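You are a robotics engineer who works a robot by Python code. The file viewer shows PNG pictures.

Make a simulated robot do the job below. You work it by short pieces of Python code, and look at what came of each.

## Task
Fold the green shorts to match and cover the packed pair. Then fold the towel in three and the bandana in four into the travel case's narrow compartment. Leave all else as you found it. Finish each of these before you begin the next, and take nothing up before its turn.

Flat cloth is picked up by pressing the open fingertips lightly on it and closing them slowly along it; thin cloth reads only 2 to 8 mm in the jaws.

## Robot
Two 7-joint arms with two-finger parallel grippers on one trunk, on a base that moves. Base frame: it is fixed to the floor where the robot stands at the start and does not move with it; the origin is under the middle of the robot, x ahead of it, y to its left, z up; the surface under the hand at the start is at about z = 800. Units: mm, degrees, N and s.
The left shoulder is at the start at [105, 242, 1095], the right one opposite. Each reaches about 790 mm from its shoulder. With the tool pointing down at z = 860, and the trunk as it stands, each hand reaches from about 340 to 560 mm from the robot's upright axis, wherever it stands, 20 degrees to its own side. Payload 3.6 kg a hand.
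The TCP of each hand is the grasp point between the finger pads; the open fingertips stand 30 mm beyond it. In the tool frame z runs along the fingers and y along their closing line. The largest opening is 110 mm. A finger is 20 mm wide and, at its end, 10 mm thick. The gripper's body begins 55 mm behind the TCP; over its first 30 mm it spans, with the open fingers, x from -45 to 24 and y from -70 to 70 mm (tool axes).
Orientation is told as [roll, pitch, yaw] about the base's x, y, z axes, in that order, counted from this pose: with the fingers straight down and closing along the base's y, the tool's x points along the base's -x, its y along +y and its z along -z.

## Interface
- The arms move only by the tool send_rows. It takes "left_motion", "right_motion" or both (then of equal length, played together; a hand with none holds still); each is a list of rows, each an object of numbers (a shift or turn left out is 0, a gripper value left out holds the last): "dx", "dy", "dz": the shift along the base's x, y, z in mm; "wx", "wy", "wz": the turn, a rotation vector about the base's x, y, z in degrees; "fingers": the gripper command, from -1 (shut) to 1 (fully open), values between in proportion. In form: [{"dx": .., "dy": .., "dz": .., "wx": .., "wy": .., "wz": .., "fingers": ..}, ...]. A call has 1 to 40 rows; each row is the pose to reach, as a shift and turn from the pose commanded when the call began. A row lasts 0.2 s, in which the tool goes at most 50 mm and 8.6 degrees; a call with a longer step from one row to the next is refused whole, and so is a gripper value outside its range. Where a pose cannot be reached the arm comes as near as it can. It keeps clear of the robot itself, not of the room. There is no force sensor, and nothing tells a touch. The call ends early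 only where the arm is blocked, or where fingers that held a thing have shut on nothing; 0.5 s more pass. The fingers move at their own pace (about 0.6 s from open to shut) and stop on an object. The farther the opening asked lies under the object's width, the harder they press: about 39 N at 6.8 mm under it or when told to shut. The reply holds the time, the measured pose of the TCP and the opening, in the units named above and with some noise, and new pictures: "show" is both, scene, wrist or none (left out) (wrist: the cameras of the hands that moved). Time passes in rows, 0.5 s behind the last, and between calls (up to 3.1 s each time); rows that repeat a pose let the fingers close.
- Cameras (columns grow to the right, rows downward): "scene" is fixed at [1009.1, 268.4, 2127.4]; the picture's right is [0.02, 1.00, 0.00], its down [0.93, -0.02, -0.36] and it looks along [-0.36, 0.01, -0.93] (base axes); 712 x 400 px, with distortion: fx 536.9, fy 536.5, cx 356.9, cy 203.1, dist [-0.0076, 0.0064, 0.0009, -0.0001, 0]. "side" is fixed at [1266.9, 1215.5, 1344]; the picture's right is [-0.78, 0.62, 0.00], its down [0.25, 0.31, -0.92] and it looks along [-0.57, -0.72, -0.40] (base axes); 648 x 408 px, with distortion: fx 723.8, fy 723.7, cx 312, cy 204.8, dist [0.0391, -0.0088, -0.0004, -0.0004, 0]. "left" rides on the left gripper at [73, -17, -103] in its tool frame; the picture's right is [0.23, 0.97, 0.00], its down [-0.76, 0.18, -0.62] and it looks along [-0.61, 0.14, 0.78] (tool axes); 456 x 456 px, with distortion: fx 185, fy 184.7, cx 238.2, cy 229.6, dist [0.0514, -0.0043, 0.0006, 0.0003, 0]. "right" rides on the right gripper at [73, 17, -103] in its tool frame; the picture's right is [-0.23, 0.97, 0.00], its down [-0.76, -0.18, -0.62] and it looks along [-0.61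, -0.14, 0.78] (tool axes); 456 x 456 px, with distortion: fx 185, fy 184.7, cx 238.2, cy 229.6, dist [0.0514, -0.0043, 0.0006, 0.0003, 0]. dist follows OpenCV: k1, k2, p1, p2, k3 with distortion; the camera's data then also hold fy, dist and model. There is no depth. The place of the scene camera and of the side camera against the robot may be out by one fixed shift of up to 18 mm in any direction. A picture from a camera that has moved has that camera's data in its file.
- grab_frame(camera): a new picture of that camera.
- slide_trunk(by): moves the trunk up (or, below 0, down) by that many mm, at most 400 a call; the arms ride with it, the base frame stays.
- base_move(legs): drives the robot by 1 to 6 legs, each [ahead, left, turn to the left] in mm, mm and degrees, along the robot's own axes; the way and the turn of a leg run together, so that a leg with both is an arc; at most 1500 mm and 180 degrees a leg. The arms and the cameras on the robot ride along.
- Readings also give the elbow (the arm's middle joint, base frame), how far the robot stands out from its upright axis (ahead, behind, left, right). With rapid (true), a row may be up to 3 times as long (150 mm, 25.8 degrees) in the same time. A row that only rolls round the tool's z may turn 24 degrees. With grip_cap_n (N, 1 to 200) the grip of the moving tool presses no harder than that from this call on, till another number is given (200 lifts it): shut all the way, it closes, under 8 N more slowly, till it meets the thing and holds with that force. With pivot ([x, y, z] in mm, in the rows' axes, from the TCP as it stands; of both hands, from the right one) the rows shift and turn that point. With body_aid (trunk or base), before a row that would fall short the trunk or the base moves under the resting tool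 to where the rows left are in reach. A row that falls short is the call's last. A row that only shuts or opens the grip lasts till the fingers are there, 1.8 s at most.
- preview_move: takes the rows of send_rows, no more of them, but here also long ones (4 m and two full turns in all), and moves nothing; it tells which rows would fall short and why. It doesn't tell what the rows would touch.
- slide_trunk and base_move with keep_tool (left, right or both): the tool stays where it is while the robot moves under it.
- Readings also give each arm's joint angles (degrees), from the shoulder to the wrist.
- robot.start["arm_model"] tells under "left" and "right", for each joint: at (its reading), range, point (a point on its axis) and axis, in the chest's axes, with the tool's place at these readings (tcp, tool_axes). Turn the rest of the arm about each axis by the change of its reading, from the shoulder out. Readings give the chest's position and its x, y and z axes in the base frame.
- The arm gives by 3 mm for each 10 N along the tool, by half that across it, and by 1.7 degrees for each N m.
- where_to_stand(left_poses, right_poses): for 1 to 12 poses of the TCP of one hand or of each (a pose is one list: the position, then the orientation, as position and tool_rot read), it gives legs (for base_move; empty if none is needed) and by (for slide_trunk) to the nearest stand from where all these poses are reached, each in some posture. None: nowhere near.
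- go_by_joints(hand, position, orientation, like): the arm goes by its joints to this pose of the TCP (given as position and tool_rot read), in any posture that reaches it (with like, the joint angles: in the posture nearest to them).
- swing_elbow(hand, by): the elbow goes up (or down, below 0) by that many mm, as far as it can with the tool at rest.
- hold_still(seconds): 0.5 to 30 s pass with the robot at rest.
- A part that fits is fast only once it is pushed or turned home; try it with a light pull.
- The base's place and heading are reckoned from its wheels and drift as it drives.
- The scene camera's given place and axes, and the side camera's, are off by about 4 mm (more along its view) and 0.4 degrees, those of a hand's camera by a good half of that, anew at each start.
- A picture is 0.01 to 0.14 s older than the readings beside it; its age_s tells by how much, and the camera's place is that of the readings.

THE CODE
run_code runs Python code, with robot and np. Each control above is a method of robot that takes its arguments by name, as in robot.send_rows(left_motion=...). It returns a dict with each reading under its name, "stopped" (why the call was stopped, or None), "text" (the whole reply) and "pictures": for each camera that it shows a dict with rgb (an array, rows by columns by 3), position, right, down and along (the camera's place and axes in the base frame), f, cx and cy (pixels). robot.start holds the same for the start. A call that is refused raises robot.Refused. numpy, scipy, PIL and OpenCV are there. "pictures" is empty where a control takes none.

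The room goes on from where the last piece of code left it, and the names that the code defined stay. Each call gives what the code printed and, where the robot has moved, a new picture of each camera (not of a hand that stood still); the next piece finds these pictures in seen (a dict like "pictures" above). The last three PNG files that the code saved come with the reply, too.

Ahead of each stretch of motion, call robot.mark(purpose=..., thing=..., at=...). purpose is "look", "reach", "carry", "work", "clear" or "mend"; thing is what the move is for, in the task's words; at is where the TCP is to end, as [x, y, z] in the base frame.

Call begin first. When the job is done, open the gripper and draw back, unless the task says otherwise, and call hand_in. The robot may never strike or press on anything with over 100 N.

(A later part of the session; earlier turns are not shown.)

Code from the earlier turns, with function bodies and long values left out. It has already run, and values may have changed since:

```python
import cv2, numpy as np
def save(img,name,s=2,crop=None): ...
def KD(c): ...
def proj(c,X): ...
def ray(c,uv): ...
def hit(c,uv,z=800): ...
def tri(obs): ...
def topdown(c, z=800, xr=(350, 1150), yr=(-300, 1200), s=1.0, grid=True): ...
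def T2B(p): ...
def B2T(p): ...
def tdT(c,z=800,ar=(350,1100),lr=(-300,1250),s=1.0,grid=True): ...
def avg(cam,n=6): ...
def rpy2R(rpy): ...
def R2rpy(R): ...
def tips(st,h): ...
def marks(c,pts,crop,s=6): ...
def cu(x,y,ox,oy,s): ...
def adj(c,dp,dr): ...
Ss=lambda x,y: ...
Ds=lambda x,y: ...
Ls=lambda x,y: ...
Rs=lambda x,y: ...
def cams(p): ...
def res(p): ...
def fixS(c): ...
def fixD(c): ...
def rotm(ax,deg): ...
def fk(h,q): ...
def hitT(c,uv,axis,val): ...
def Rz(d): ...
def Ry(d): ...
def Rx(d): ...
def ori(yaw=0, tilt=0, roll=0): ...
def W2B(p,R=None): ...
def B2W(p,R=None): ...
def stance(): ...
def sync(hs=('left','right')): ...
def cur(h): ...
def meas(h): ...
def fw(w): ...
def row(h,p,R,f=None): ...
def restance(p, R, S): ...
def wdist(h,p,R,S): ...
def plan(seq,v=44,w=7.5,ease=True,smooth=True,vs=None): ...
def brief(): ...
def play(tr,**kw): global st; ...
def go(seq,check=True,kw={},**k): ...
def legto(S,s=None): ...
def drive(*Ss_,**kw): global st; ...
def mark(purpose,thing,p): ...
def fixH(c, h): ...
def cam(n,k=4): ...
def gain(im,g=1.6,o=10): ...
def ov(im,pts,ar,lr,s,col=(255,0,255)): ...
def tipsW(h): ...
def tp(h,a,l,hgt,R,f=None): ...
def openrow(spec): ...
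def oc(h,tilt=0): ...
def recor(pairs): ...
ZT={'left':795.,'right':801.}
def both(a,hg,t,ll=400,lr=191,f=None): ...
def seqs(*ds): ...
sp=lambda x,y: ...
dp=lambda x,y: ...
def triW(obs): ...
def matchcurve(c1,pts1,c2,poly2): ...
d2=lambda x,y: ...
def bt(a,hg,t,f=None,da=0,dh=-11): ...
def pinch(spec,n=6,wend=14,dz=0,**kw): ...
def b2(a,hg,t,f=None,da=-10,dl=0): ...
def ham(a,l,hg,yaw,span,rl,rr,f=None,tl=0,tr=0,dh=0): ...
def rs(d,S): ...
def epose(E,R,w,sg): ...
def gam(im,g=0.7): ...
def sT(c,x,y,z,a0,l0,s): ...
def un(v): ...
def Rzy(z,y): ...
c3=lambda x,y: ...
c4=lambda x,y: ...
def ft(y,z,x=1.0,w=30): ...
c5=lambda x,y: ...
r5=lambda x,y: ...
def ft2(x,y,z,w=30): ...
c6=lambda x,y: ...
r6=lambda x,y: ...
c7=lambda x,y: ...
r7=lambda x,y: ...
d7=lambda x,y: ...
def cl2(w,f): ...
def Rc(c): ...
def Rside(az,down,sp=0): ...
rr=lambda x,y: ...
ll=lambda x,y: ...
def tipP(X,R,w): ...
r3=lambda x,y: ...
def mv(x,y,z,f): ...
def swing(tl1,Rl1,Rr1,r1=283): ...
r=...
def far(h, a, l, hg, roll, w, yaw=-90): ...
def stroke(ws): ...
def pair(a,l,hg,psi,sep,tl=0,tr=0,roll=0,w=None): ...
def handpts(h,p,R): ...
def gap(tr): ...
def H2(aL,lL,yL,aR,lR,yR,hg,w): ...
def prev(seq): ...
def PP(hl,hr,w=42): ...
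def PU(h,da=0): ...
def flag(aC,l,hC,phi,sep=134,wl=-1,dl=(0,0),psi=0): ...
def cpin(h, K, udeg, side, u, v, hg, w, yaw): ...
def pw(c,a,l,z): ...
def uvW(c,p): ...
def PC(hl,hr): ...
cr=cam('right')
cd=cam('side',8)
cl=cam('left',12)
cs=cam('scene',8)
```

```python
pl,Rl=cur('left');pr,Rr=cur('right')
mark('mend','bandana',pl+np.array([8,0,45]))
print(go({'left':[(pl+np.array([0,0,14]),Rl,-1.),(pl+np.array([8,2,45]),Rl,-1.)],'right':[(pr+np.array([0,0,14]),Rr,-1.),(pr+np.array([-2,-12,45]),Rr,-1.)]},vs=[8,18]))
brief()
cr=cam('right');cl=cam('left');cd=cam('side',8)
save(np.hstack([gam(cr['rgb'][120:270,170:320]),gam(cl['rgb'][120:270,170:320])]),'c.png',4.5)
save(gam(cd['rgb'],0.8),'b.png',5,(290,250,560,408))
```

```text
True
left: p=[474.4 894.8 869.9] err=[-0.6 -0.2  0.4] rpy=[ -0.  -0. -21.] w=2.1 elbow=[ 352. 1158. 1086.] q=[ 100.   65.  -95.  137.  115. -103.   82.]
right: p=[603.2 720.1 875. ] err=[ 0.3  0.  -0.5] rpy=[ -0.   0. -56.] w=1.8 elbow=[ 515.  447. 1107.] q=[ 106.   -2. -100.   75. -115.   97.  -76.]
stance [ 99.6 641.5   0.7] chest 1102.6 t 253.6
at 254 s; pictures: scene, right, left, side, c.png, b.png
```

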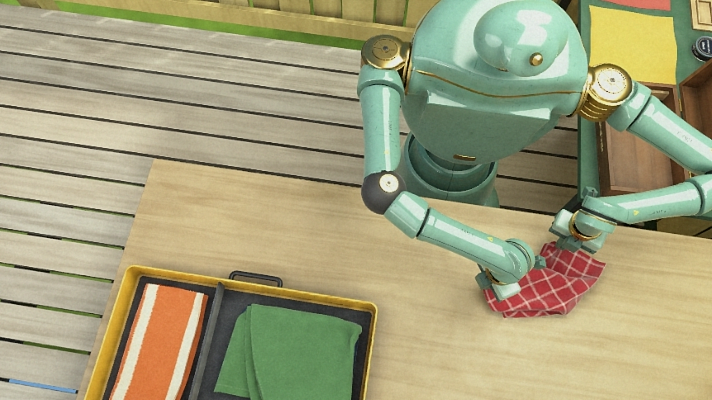

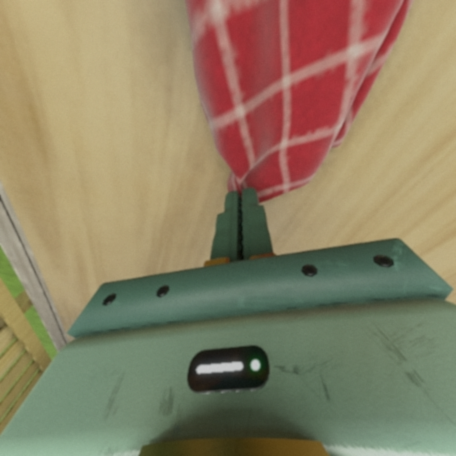

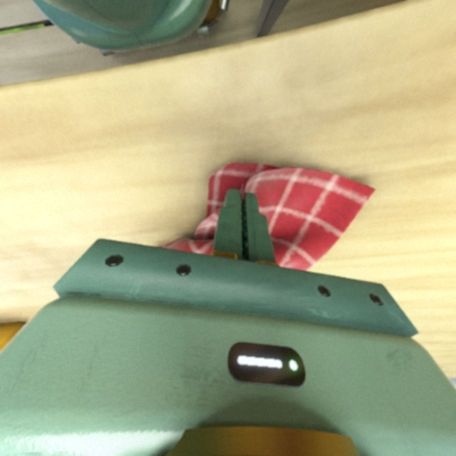

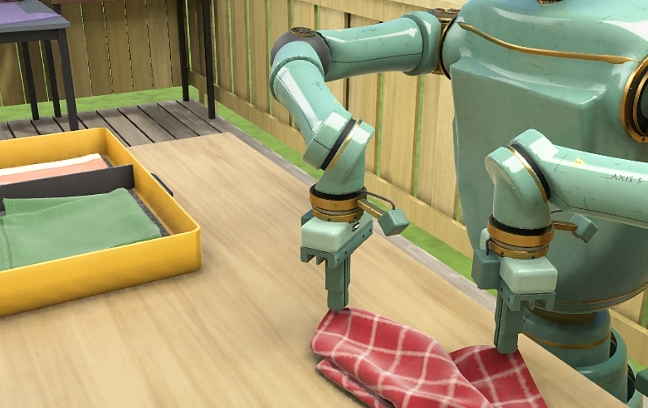

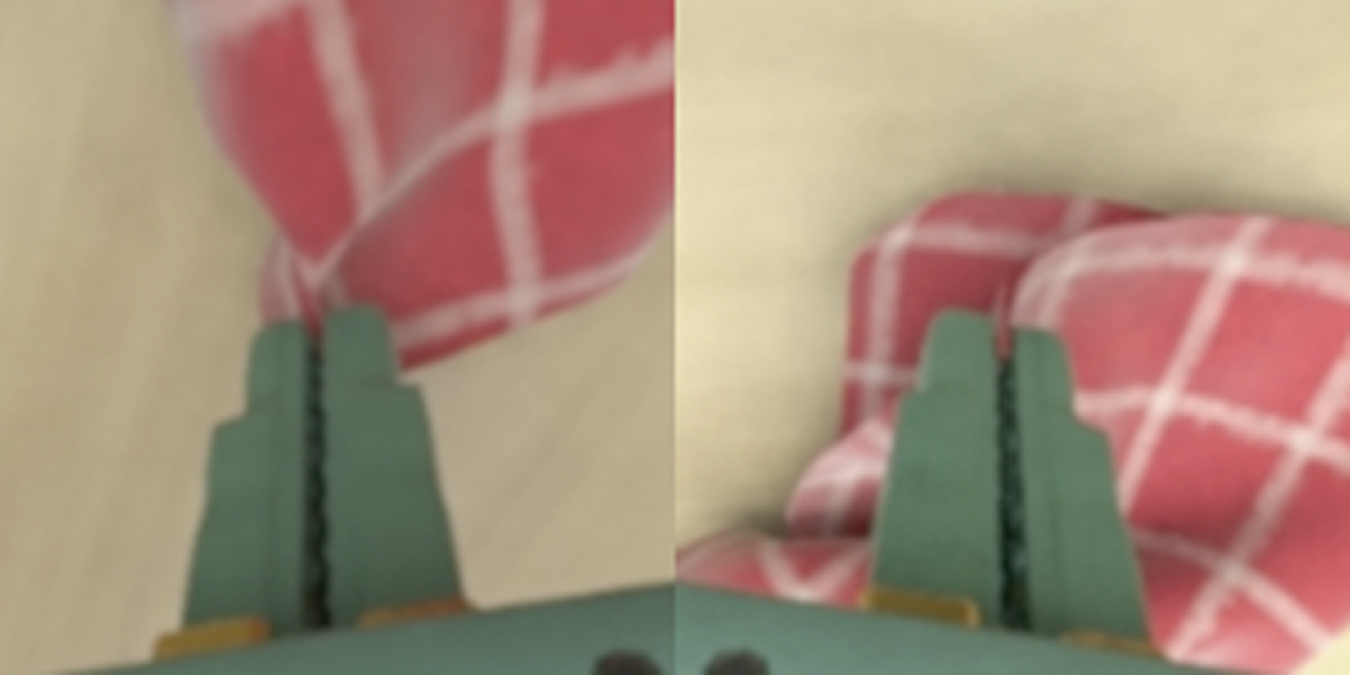

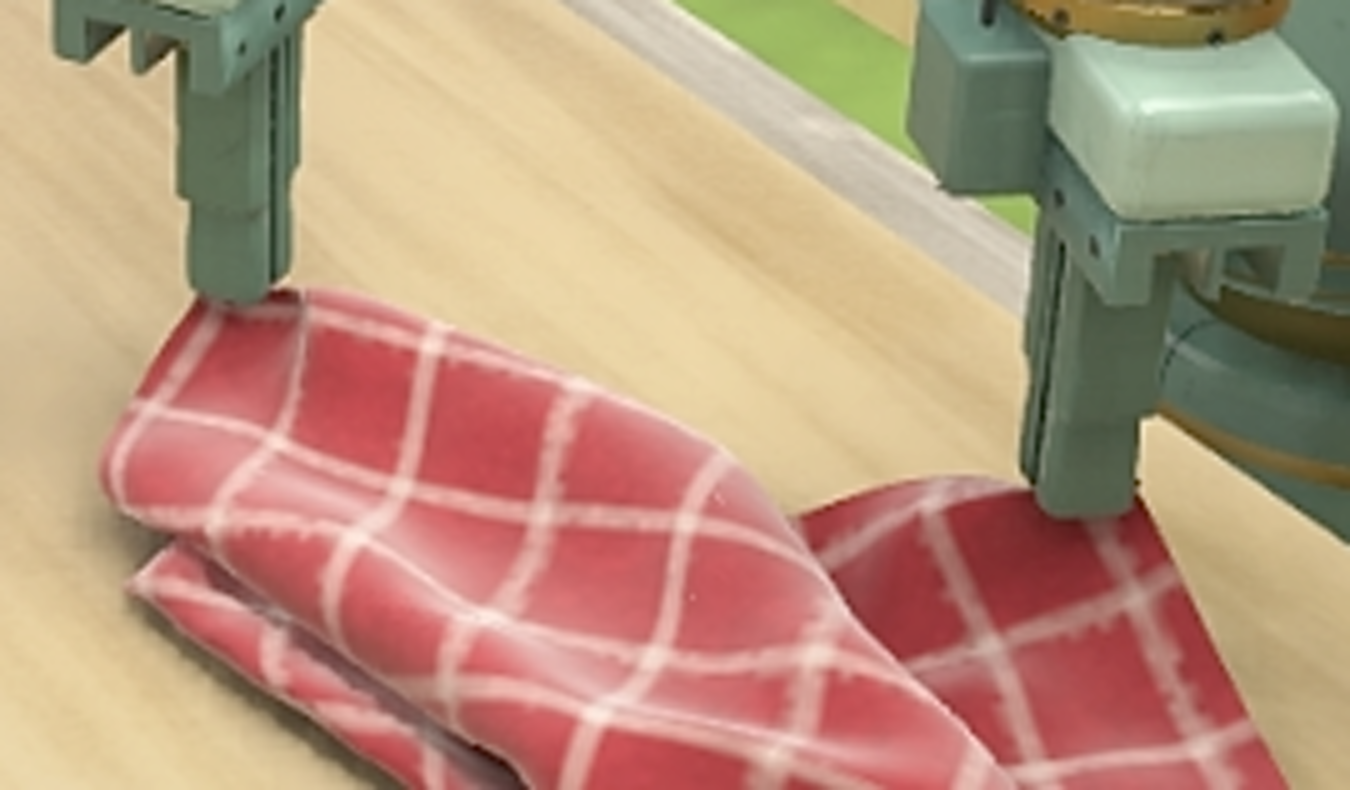

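```python
def SH(a,h,roll=0,l=700,sep=292,w=None,da=0,dl=0):
    f=-1. if w is None else fw(w)
    return {'left':tp('left',a-3+da,l+sep/2+2+dl,h,ori(-90,0,roll),f),'right':tp('right',a+2-da,l-sep/2-2+dl,h,ori(-90,0,roll),f)}
sq=seqs({'left':tp('left',492,895,130,ori(-45),-1.),'right':tp('right',580,640,130,ori(-70),-1.)},
        {'left':tp('left',500,868,240,ori(-75),-1.),'right':tp('right',535,580,240,ori(-84),-1.)},SH(490,335,0))
lay=seqs(SH(492,292,-3),SH(560,238,-8),SH(640,175,-5),SH(700,130,0),SH(660,115,5),SH(610,70,10),SH(548,8,10))
print(prev({h:sq[h]+lay[h] for h in sq})[:900])
tr=plan(sq,v=36);print([round(np.linalg.norm(a[0]-b[0])) for a,b in zip(tr['left'],tr['right'])])
```

```text
left hand would fall short: row 3, 4, 5 (row 3: joint 5 at its end (1 is at the shoulder); short by 56.0 mm and 9.0 degrees; another posture of the arm reaches the last pose; with body_aid the robot looks for a place from which the rows are in reach)
[225, 240, 255, 270, 280, 285, 287, 289, 292, 295, 296, 296]
at 254 s; pictures: scene, side
```

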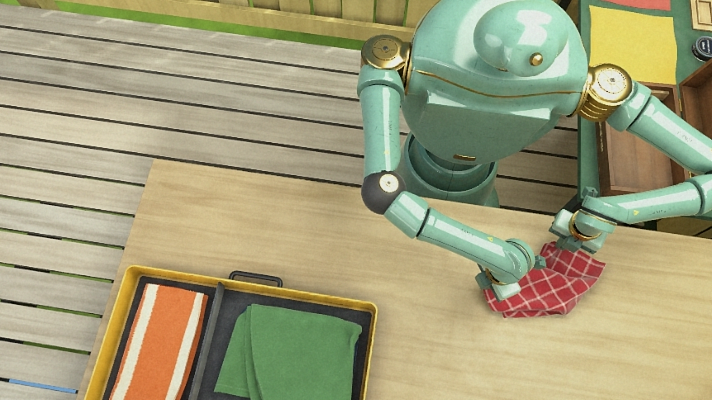

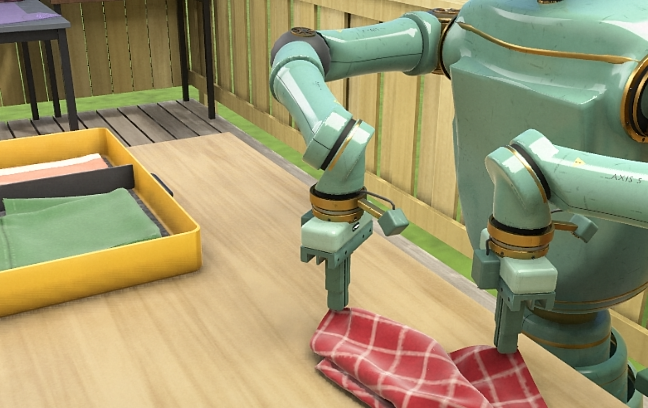

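```python
for a0,r0 in [(500,15),(500,25),(500,35),(530,10),(530,20),(530,30),(560,15)]:
    sq=seqs({'left':tp('left',492,895,130,ori(-45),-1.),'right':tp('right',580,640,130,ori(-70),-1.)},
        {'left':tp('left',a0+5,868,240,Ry(-r0*.6)@ori(-75),-1.),'right':tp('right',a0+35,580,240,Ry(-r0*.6)@ori(-84),-1.)},SH(a0,330,r0))
    lay=seqs(SH(a0+2,292,r0*.8),SH(a0+65,238,r0*.5),SH(a0+145,175,0),SH(a0+205,130,0),SH(a0+165,115,5),SH(a0+115,70,10),SH(a0+53,8,10))
    print(a0,r0,prev({h:sq[h]+lay[h] for h in sq})[:260])
```

```text
500 15 every row is in reach
500 25 every row is in reach
500 35 every row is in reach
530 10 every row is in reach
530 20 every row is in reach
530 30 every row is in reach
560 15 every row is in reach
at 254 s; pictures: scene, side
```

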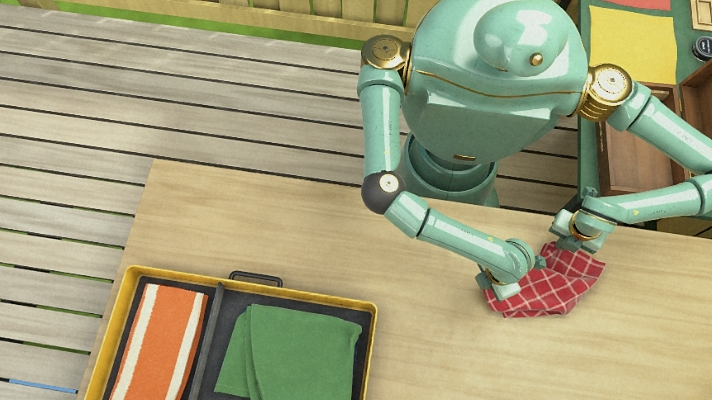

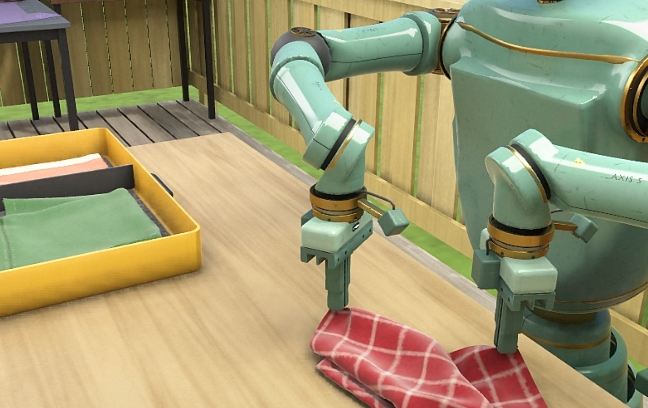

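```python
a0,r0=488,20
mark('mend','bandana',(478,848,1155))
sq=seqs({'left':tp('left',490,895,130,Ry(-3)@ori(-45),-1.),'right':tp('right',578,640,130,Ry(-3)@ori(-70),-1.)},
        {'left':tp('left',a0+5,868,240,Ry(-r0*.6)@ori(-75),-1.),'right':tp('right',a0+35,580,240,Ry(-r0*.6)@ori(-84),-1.)},SH(a0,328,r0))
print(go(sq,v=36))
brief()
cd=cam('side',8);cs=cam('scene',8)
save(gam(cd['rgb'],0.8),'b.png',3,(260,60,580,408))
```

```text
True
left: p=[ 474.6  847.5 1151.4] err=[-0.2 -0.5  0.2] rpy=[ 20.  -0. -90.] w=2.1 elbow=[ 369. 1115. 1227.] q=[ 139.   52.  -75.  128.  163. -132.   38.]
right: p=[ 479.7  552.  1157.2] err=[-0. -0.  0.] rpy=[ 20.   0. -90.] w=1.8 elbow=[ 426.  268. 1276.] q=[ 142.   31.  -79.  120. -109.  124.  -40.]
stance [ 99.6 641.5   0.7] chest 1101.3 t 256.4
at 257 s; pictures: scene, right, left, side, b.png
```

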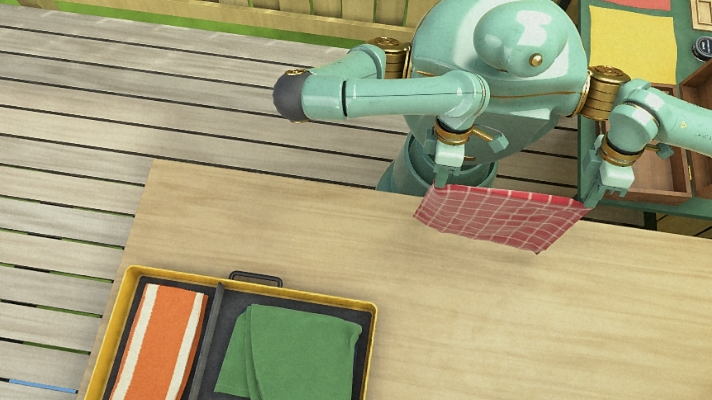

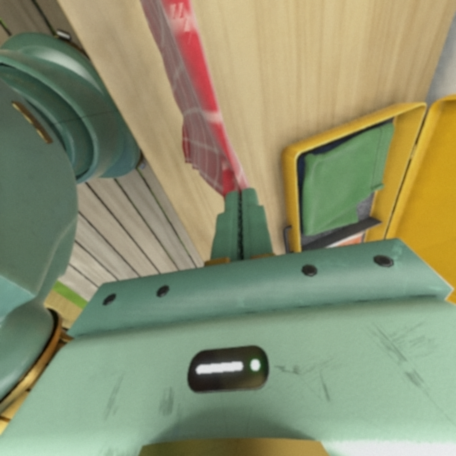

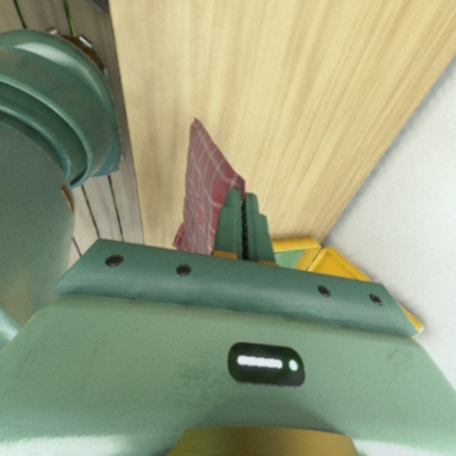

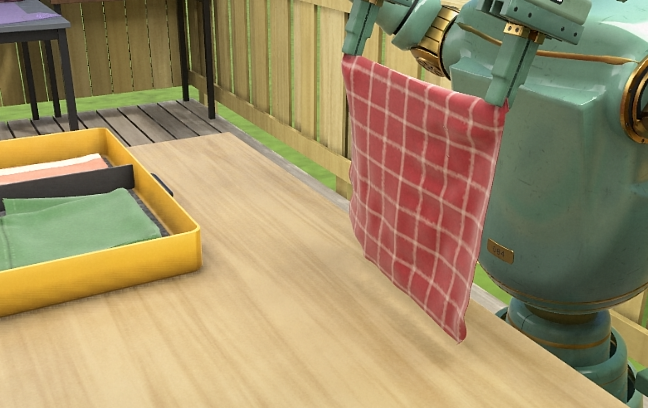

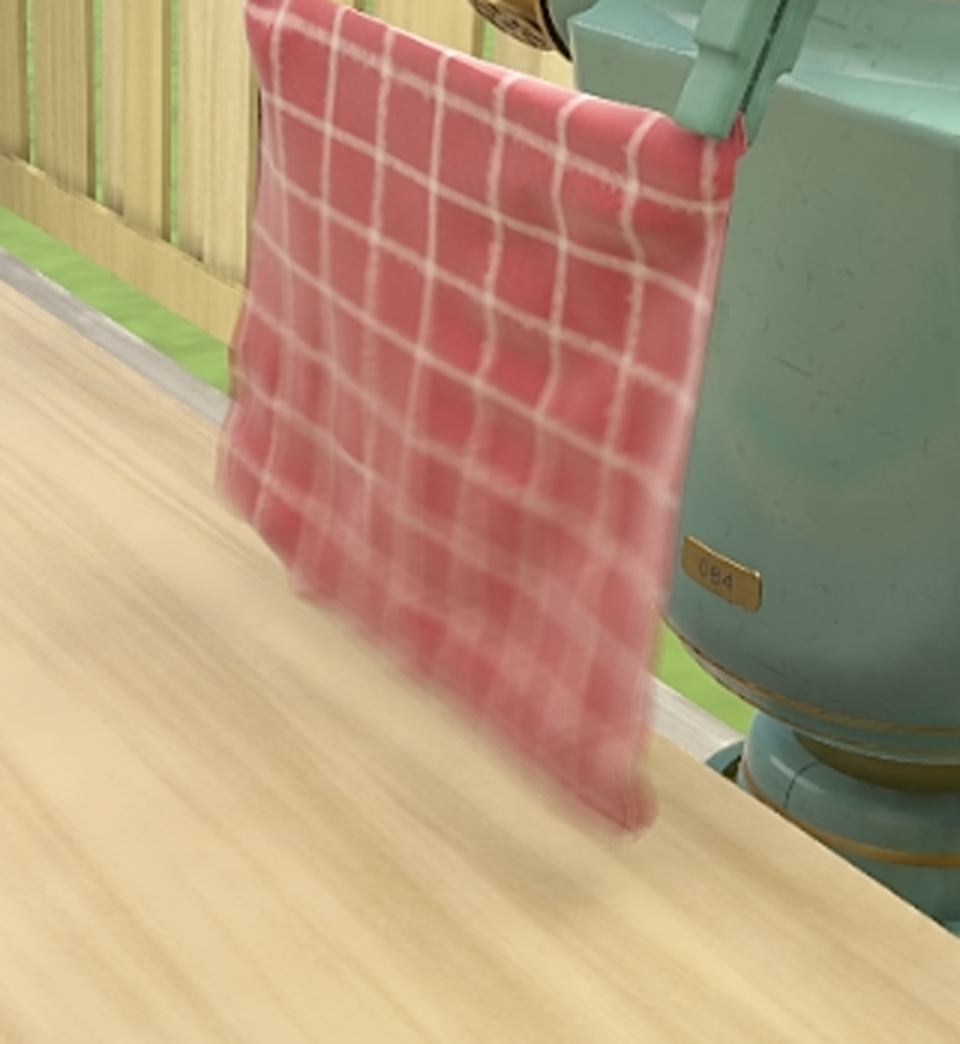

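```python
cd=cam('side',6);cs=cam('scene',6);cl=cam('left',4);cr=cam('right',4)
save(gam(cd['rgb'],0.8),'b.png',6,(330,200,500,365))
save(gam(cs['rgb'],0.8),'a.png',6,(400,170,610,265))
save(np.hstack([gam(cr['rgb'][80:270,150:270]),gam(cl['rgb'][80:270,150:270])]),'c.png',5)
print(triW([(cd,(461,342)),(cs,(540,253))]))
```

```text
(array([513.1, 850.2, 830.6]), [1.5, 1.5])
at 259 s; pictures: b.png, a.png, c.png
```

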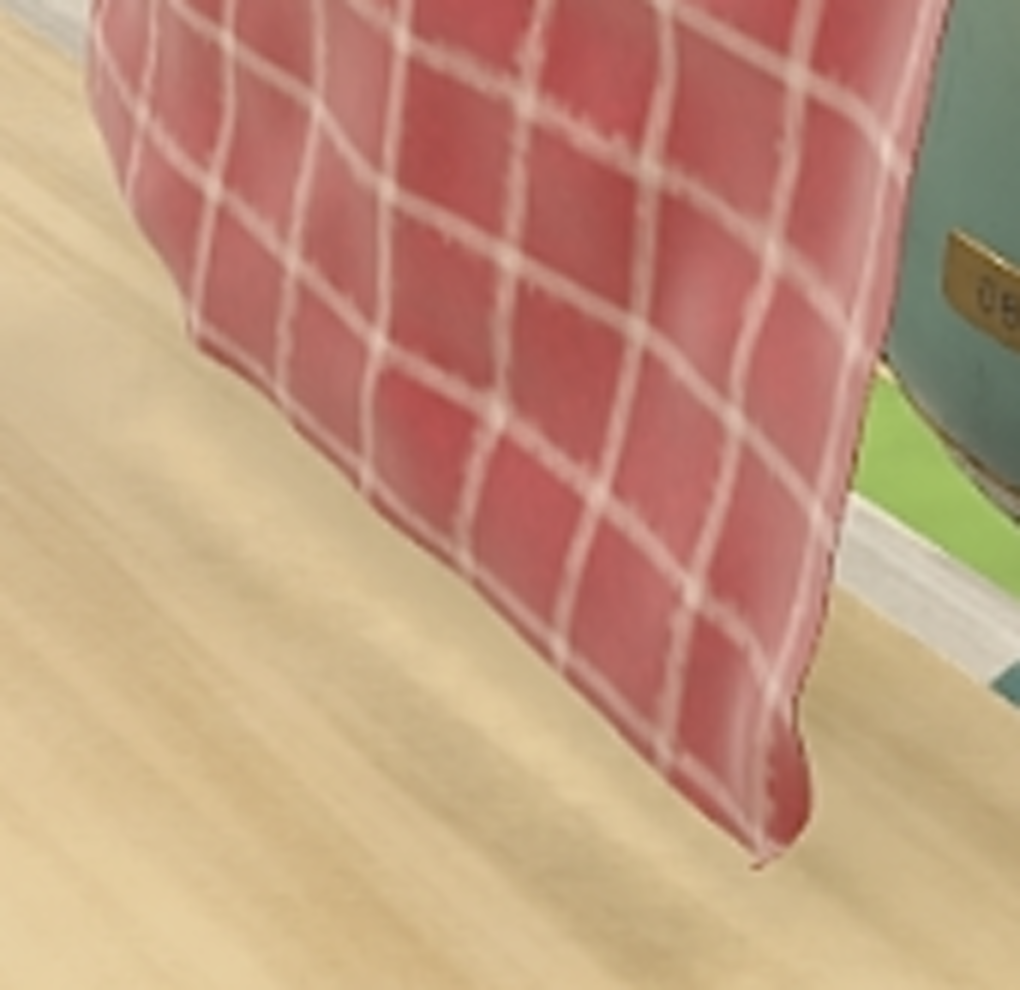

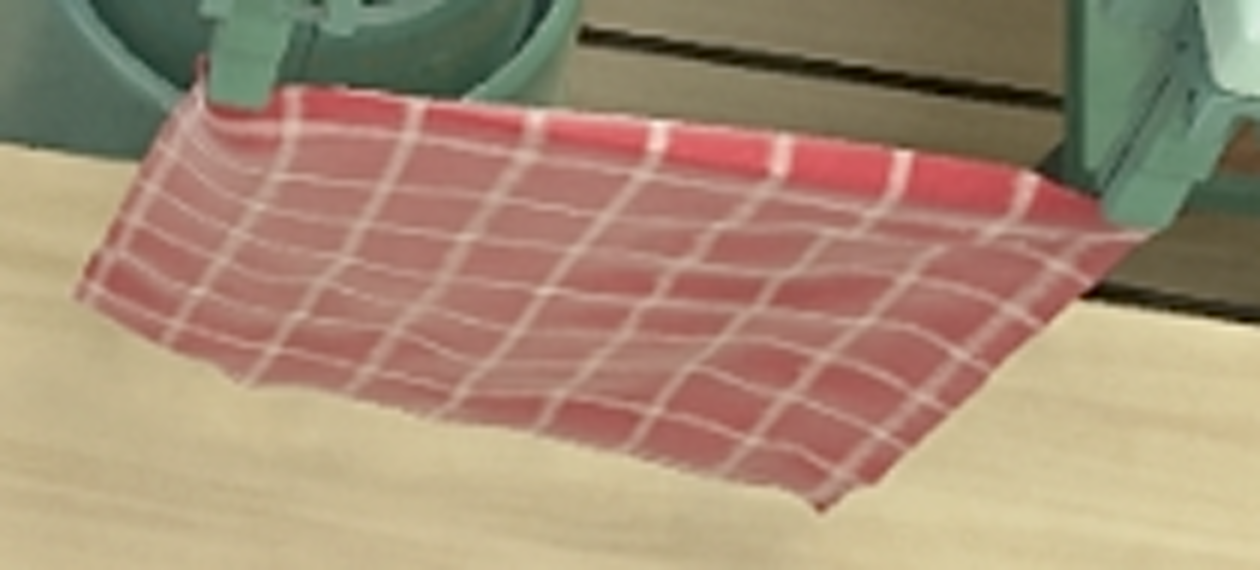

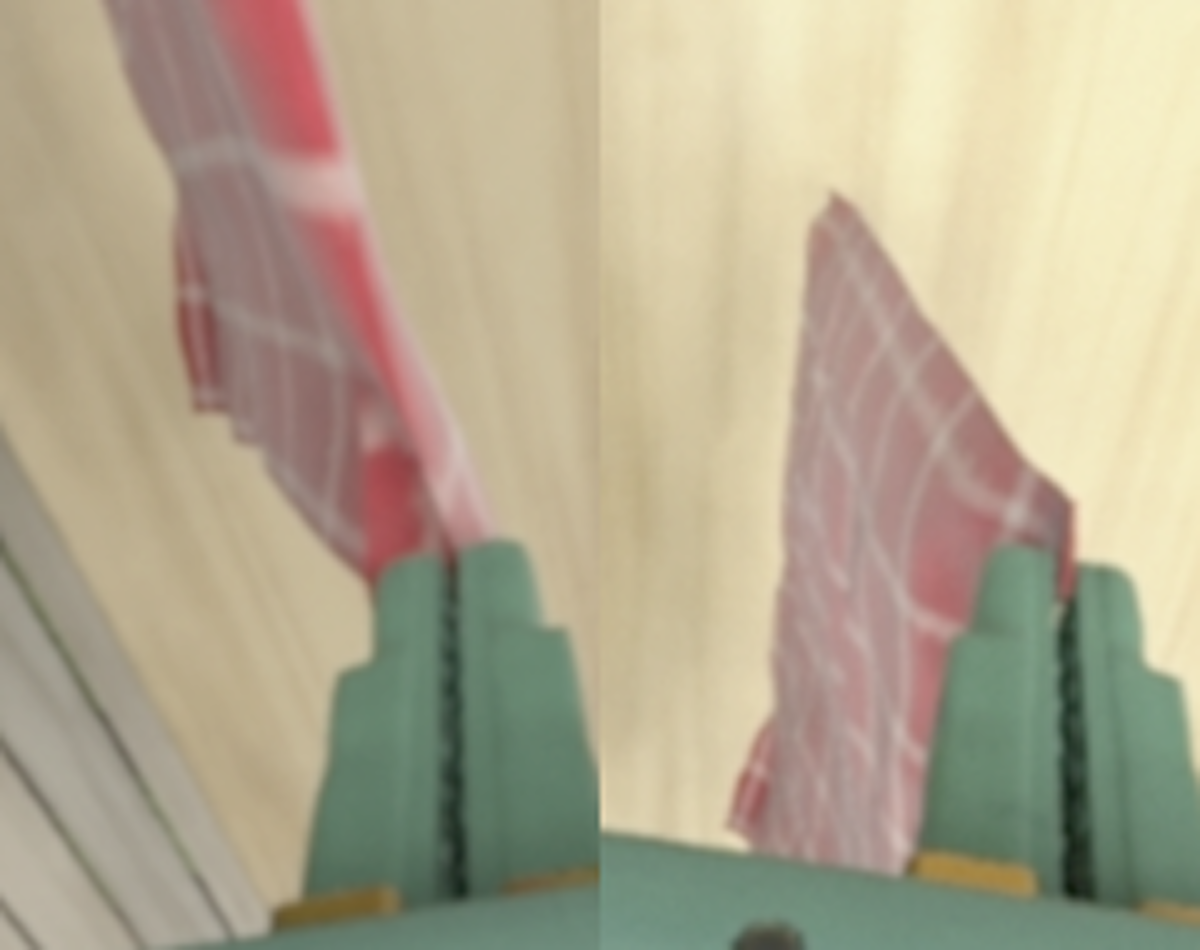

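```python
mark('work','bandana',(715,700,960))
print(go(seqs(SH(490,300,18),SH(540,270,12),SH(612,218,6),SH(678,167,2),SH(715,130,0)),v=30))
brief()
cd=cam('side',8);cs=cam('scene',8);cl=cam('left',4);cr=cam('right',4)
save(gam(cd['rgb'],0.8),'b.png',3,(160,150,520,408))
save(gam(tdT(cs,802,(440,780),(500,920),3.0)),'a.png',1)
save(np.vstack([gam(tdT(cr,803,(460,720),(480,920),2.2)),gam(tdT(cl,797,(460,720),(480,920),2.2))]),'c.png',1)
```

```text
True
left: p=[711.1 847.1 954.9] err=[-0.9 -0.9 -0.1] rpy=[  0.  -0. -90.] w=2.1 elbow=[ 484. 1017. 1082.] q=[  99.   30.  -72.   75.  129. -130.   -0.]
right: p=[716.3 552.2 960.4] err=[-0.7  0.2 -0.6] rpy=[  0.   0. -90.] w=1.8 elbow=[ 510.  347. 1150.] q=[ 115.   16.  -99.   67. -113.  108.  -74.]
stance [ 99.6 641.5   0.7] chest 1099.7 t 262.4
at 262 s; pictures: scene, right, left, side, b.png, a.png, c.png
```

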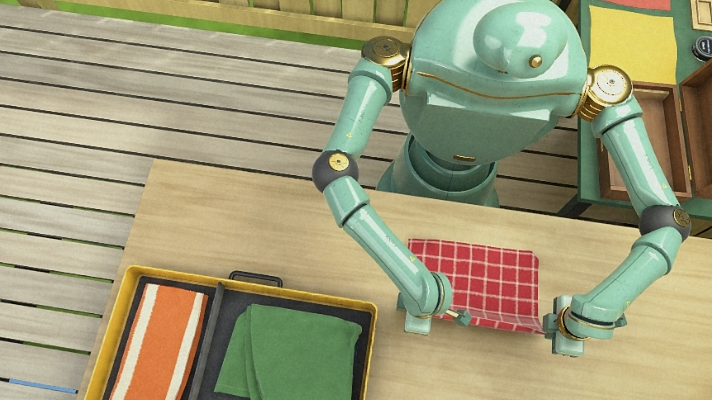

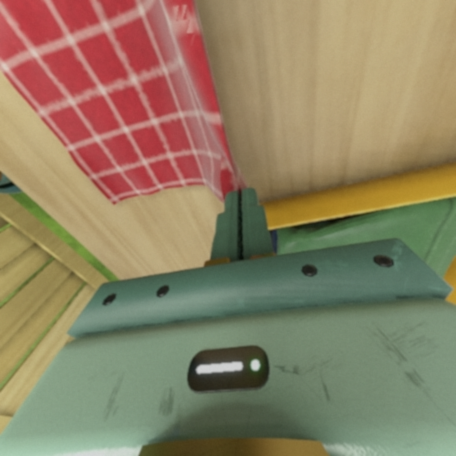

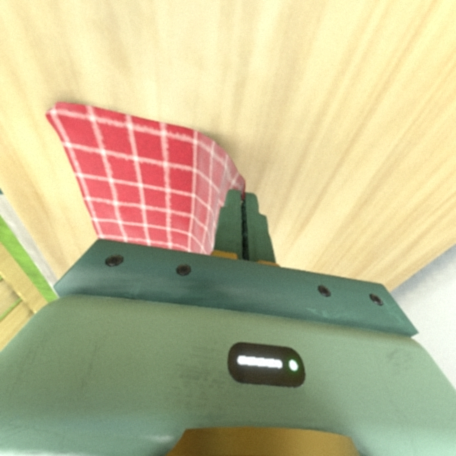

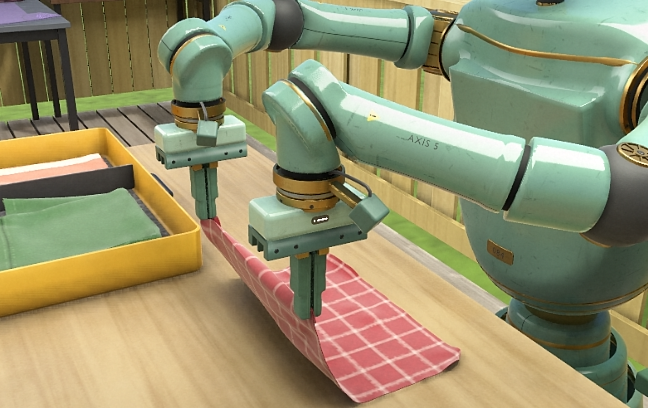

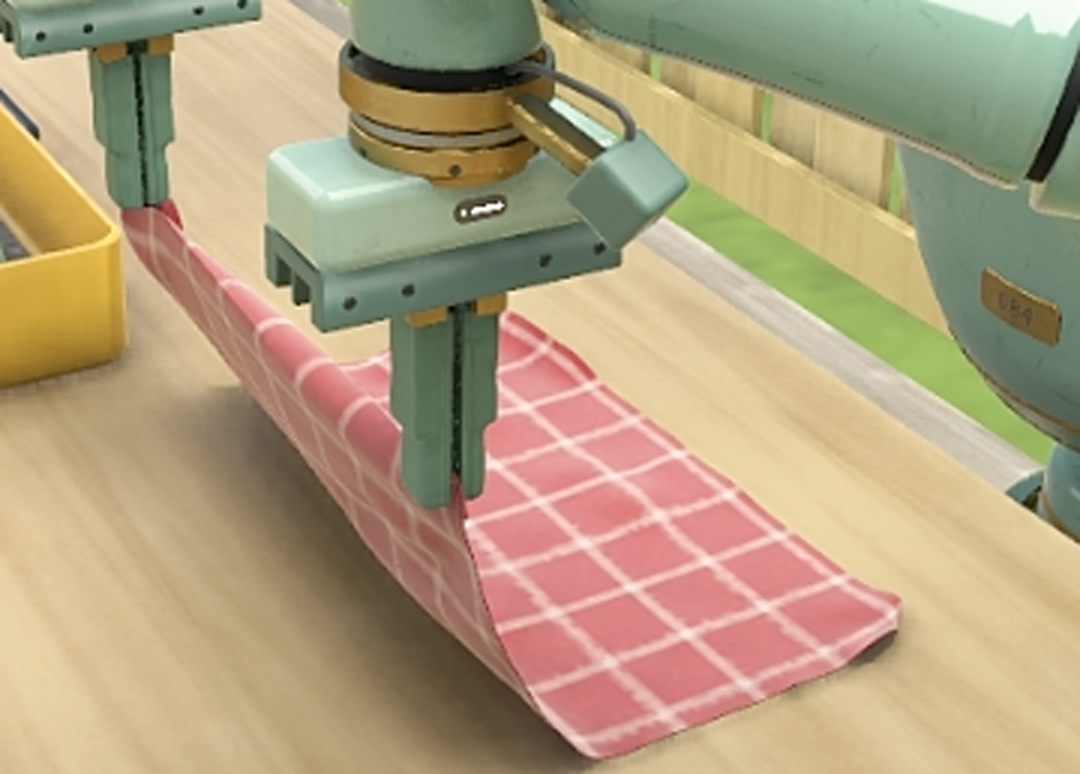

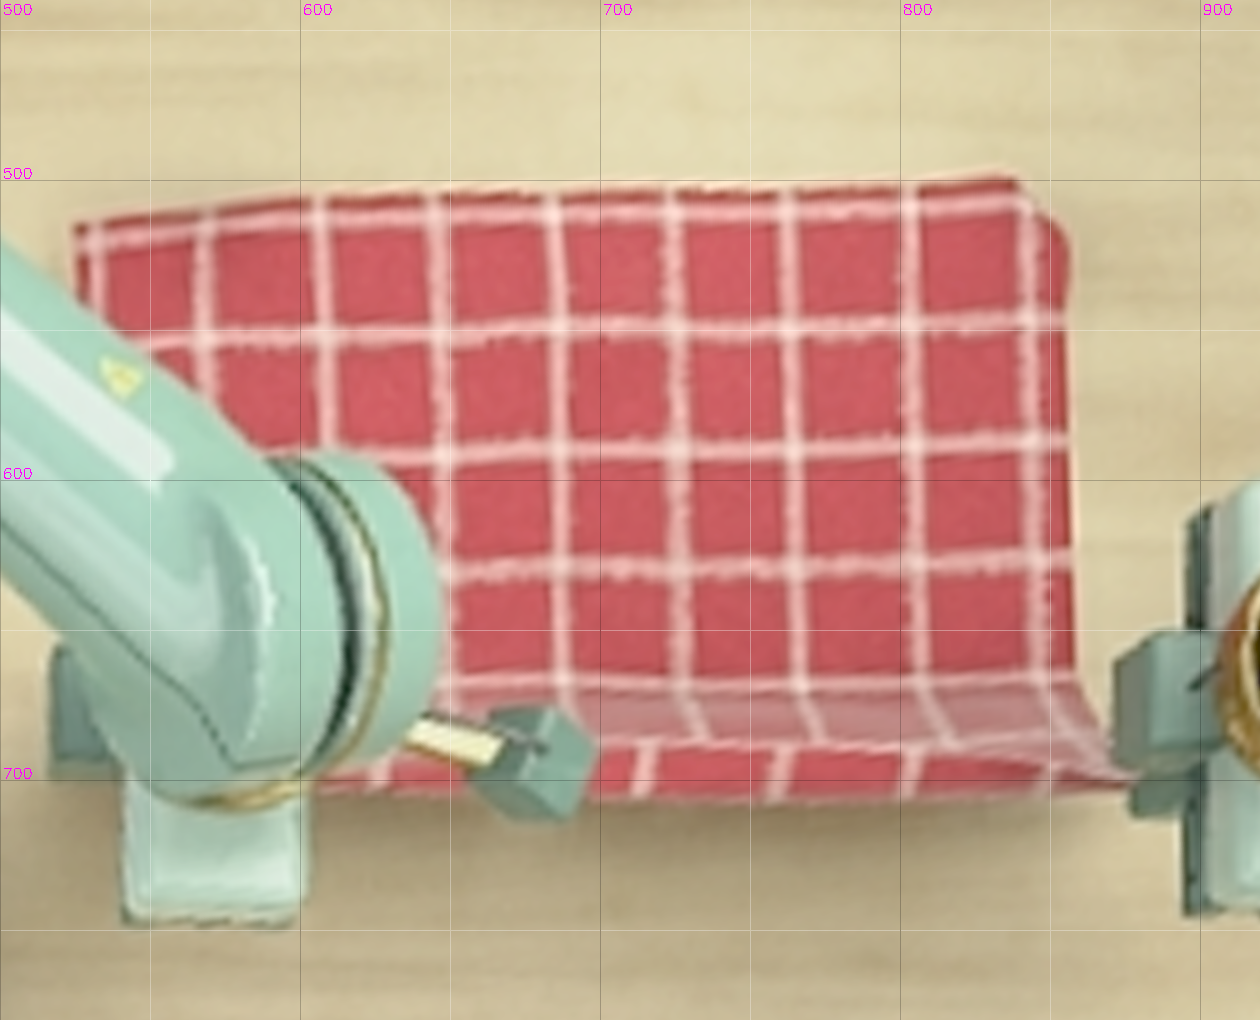

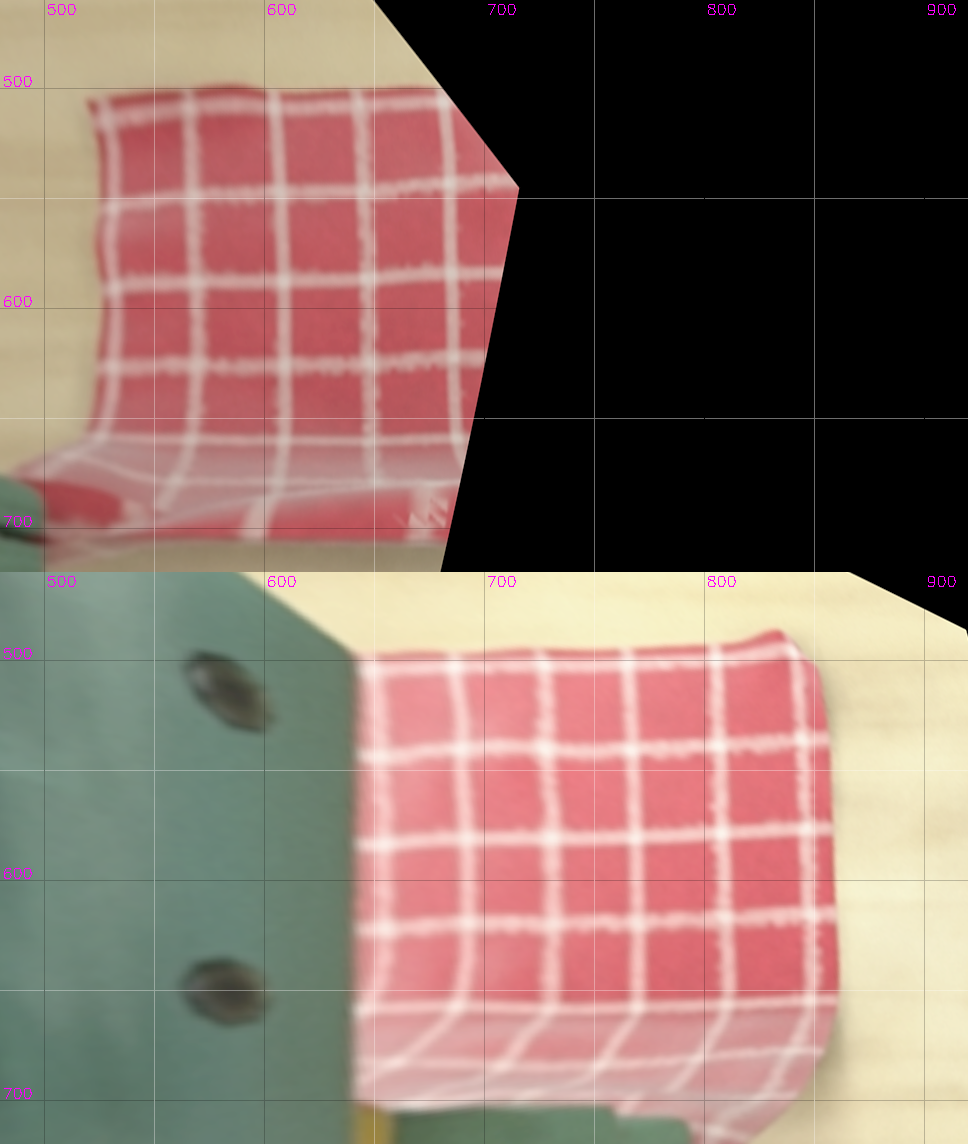

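```python
def S2(aR,aL,h,roll,lR=543,lL=839,w=None,hL=None):
    f=-1. if w is None else fw(w)
    return {'left':tp('left',aL,lL,h if hL is None else hL,ori(-89,0,roll),f),'right':tp('right',aR,lR,h,ori(-89,0,roll),f)}
mark('work','bandana',(535,690,835))
print(go(seqs(S2(672,660,116,4,549,845,hL=122),S2(626,608,88,8,546,842,hL=94),S2(586,565,46,10,hL=50),S2(558,535,18,10),S2(547,523,9,10)),vs=[28,28,26,18,10]))
brief()
cd=cam('side',8);cs=cam('scene',8);cl=cam('left',4);cr=cam('right',4)
save(gam(cd['rgb'],0.8),'b.png',4,(220,200,520,408))
save(gam(tdT(cs,802,(440,720),(500,920),3.0)),'a.png',1)
save(np.hstack([gam(tdT(cr,804,(460,700),(490,680),3.5)),gam(tdT(cl,798,(460,700),(700,890),3.5))]),'c.png',1)
```

```text
True
left: p=[518.1 837.9 837.5] err=[ 0.3 -1.   4. ] rpy=[ 10.  -0. -89.] w=2.2 elbow=[ 395. 1113. 1009.] q=[  78.   52.  -77.  132.  100. -113.   25.]
right: p=[540.9 542.7 840.2] err=[-0.9 -0.2  0.7] rpy=[ 10.   0. -89.] w=1.8 elbow=[ 484.  258. 1080.] q=[ 101.   33. -101.  122. -138.   96.  -28.]
stance [ 99.6 641.5   0.7] chest 1101.6 t 265.3
at 265 s; pictures: scene, right, left, side, b.png, a.png, c.png
```

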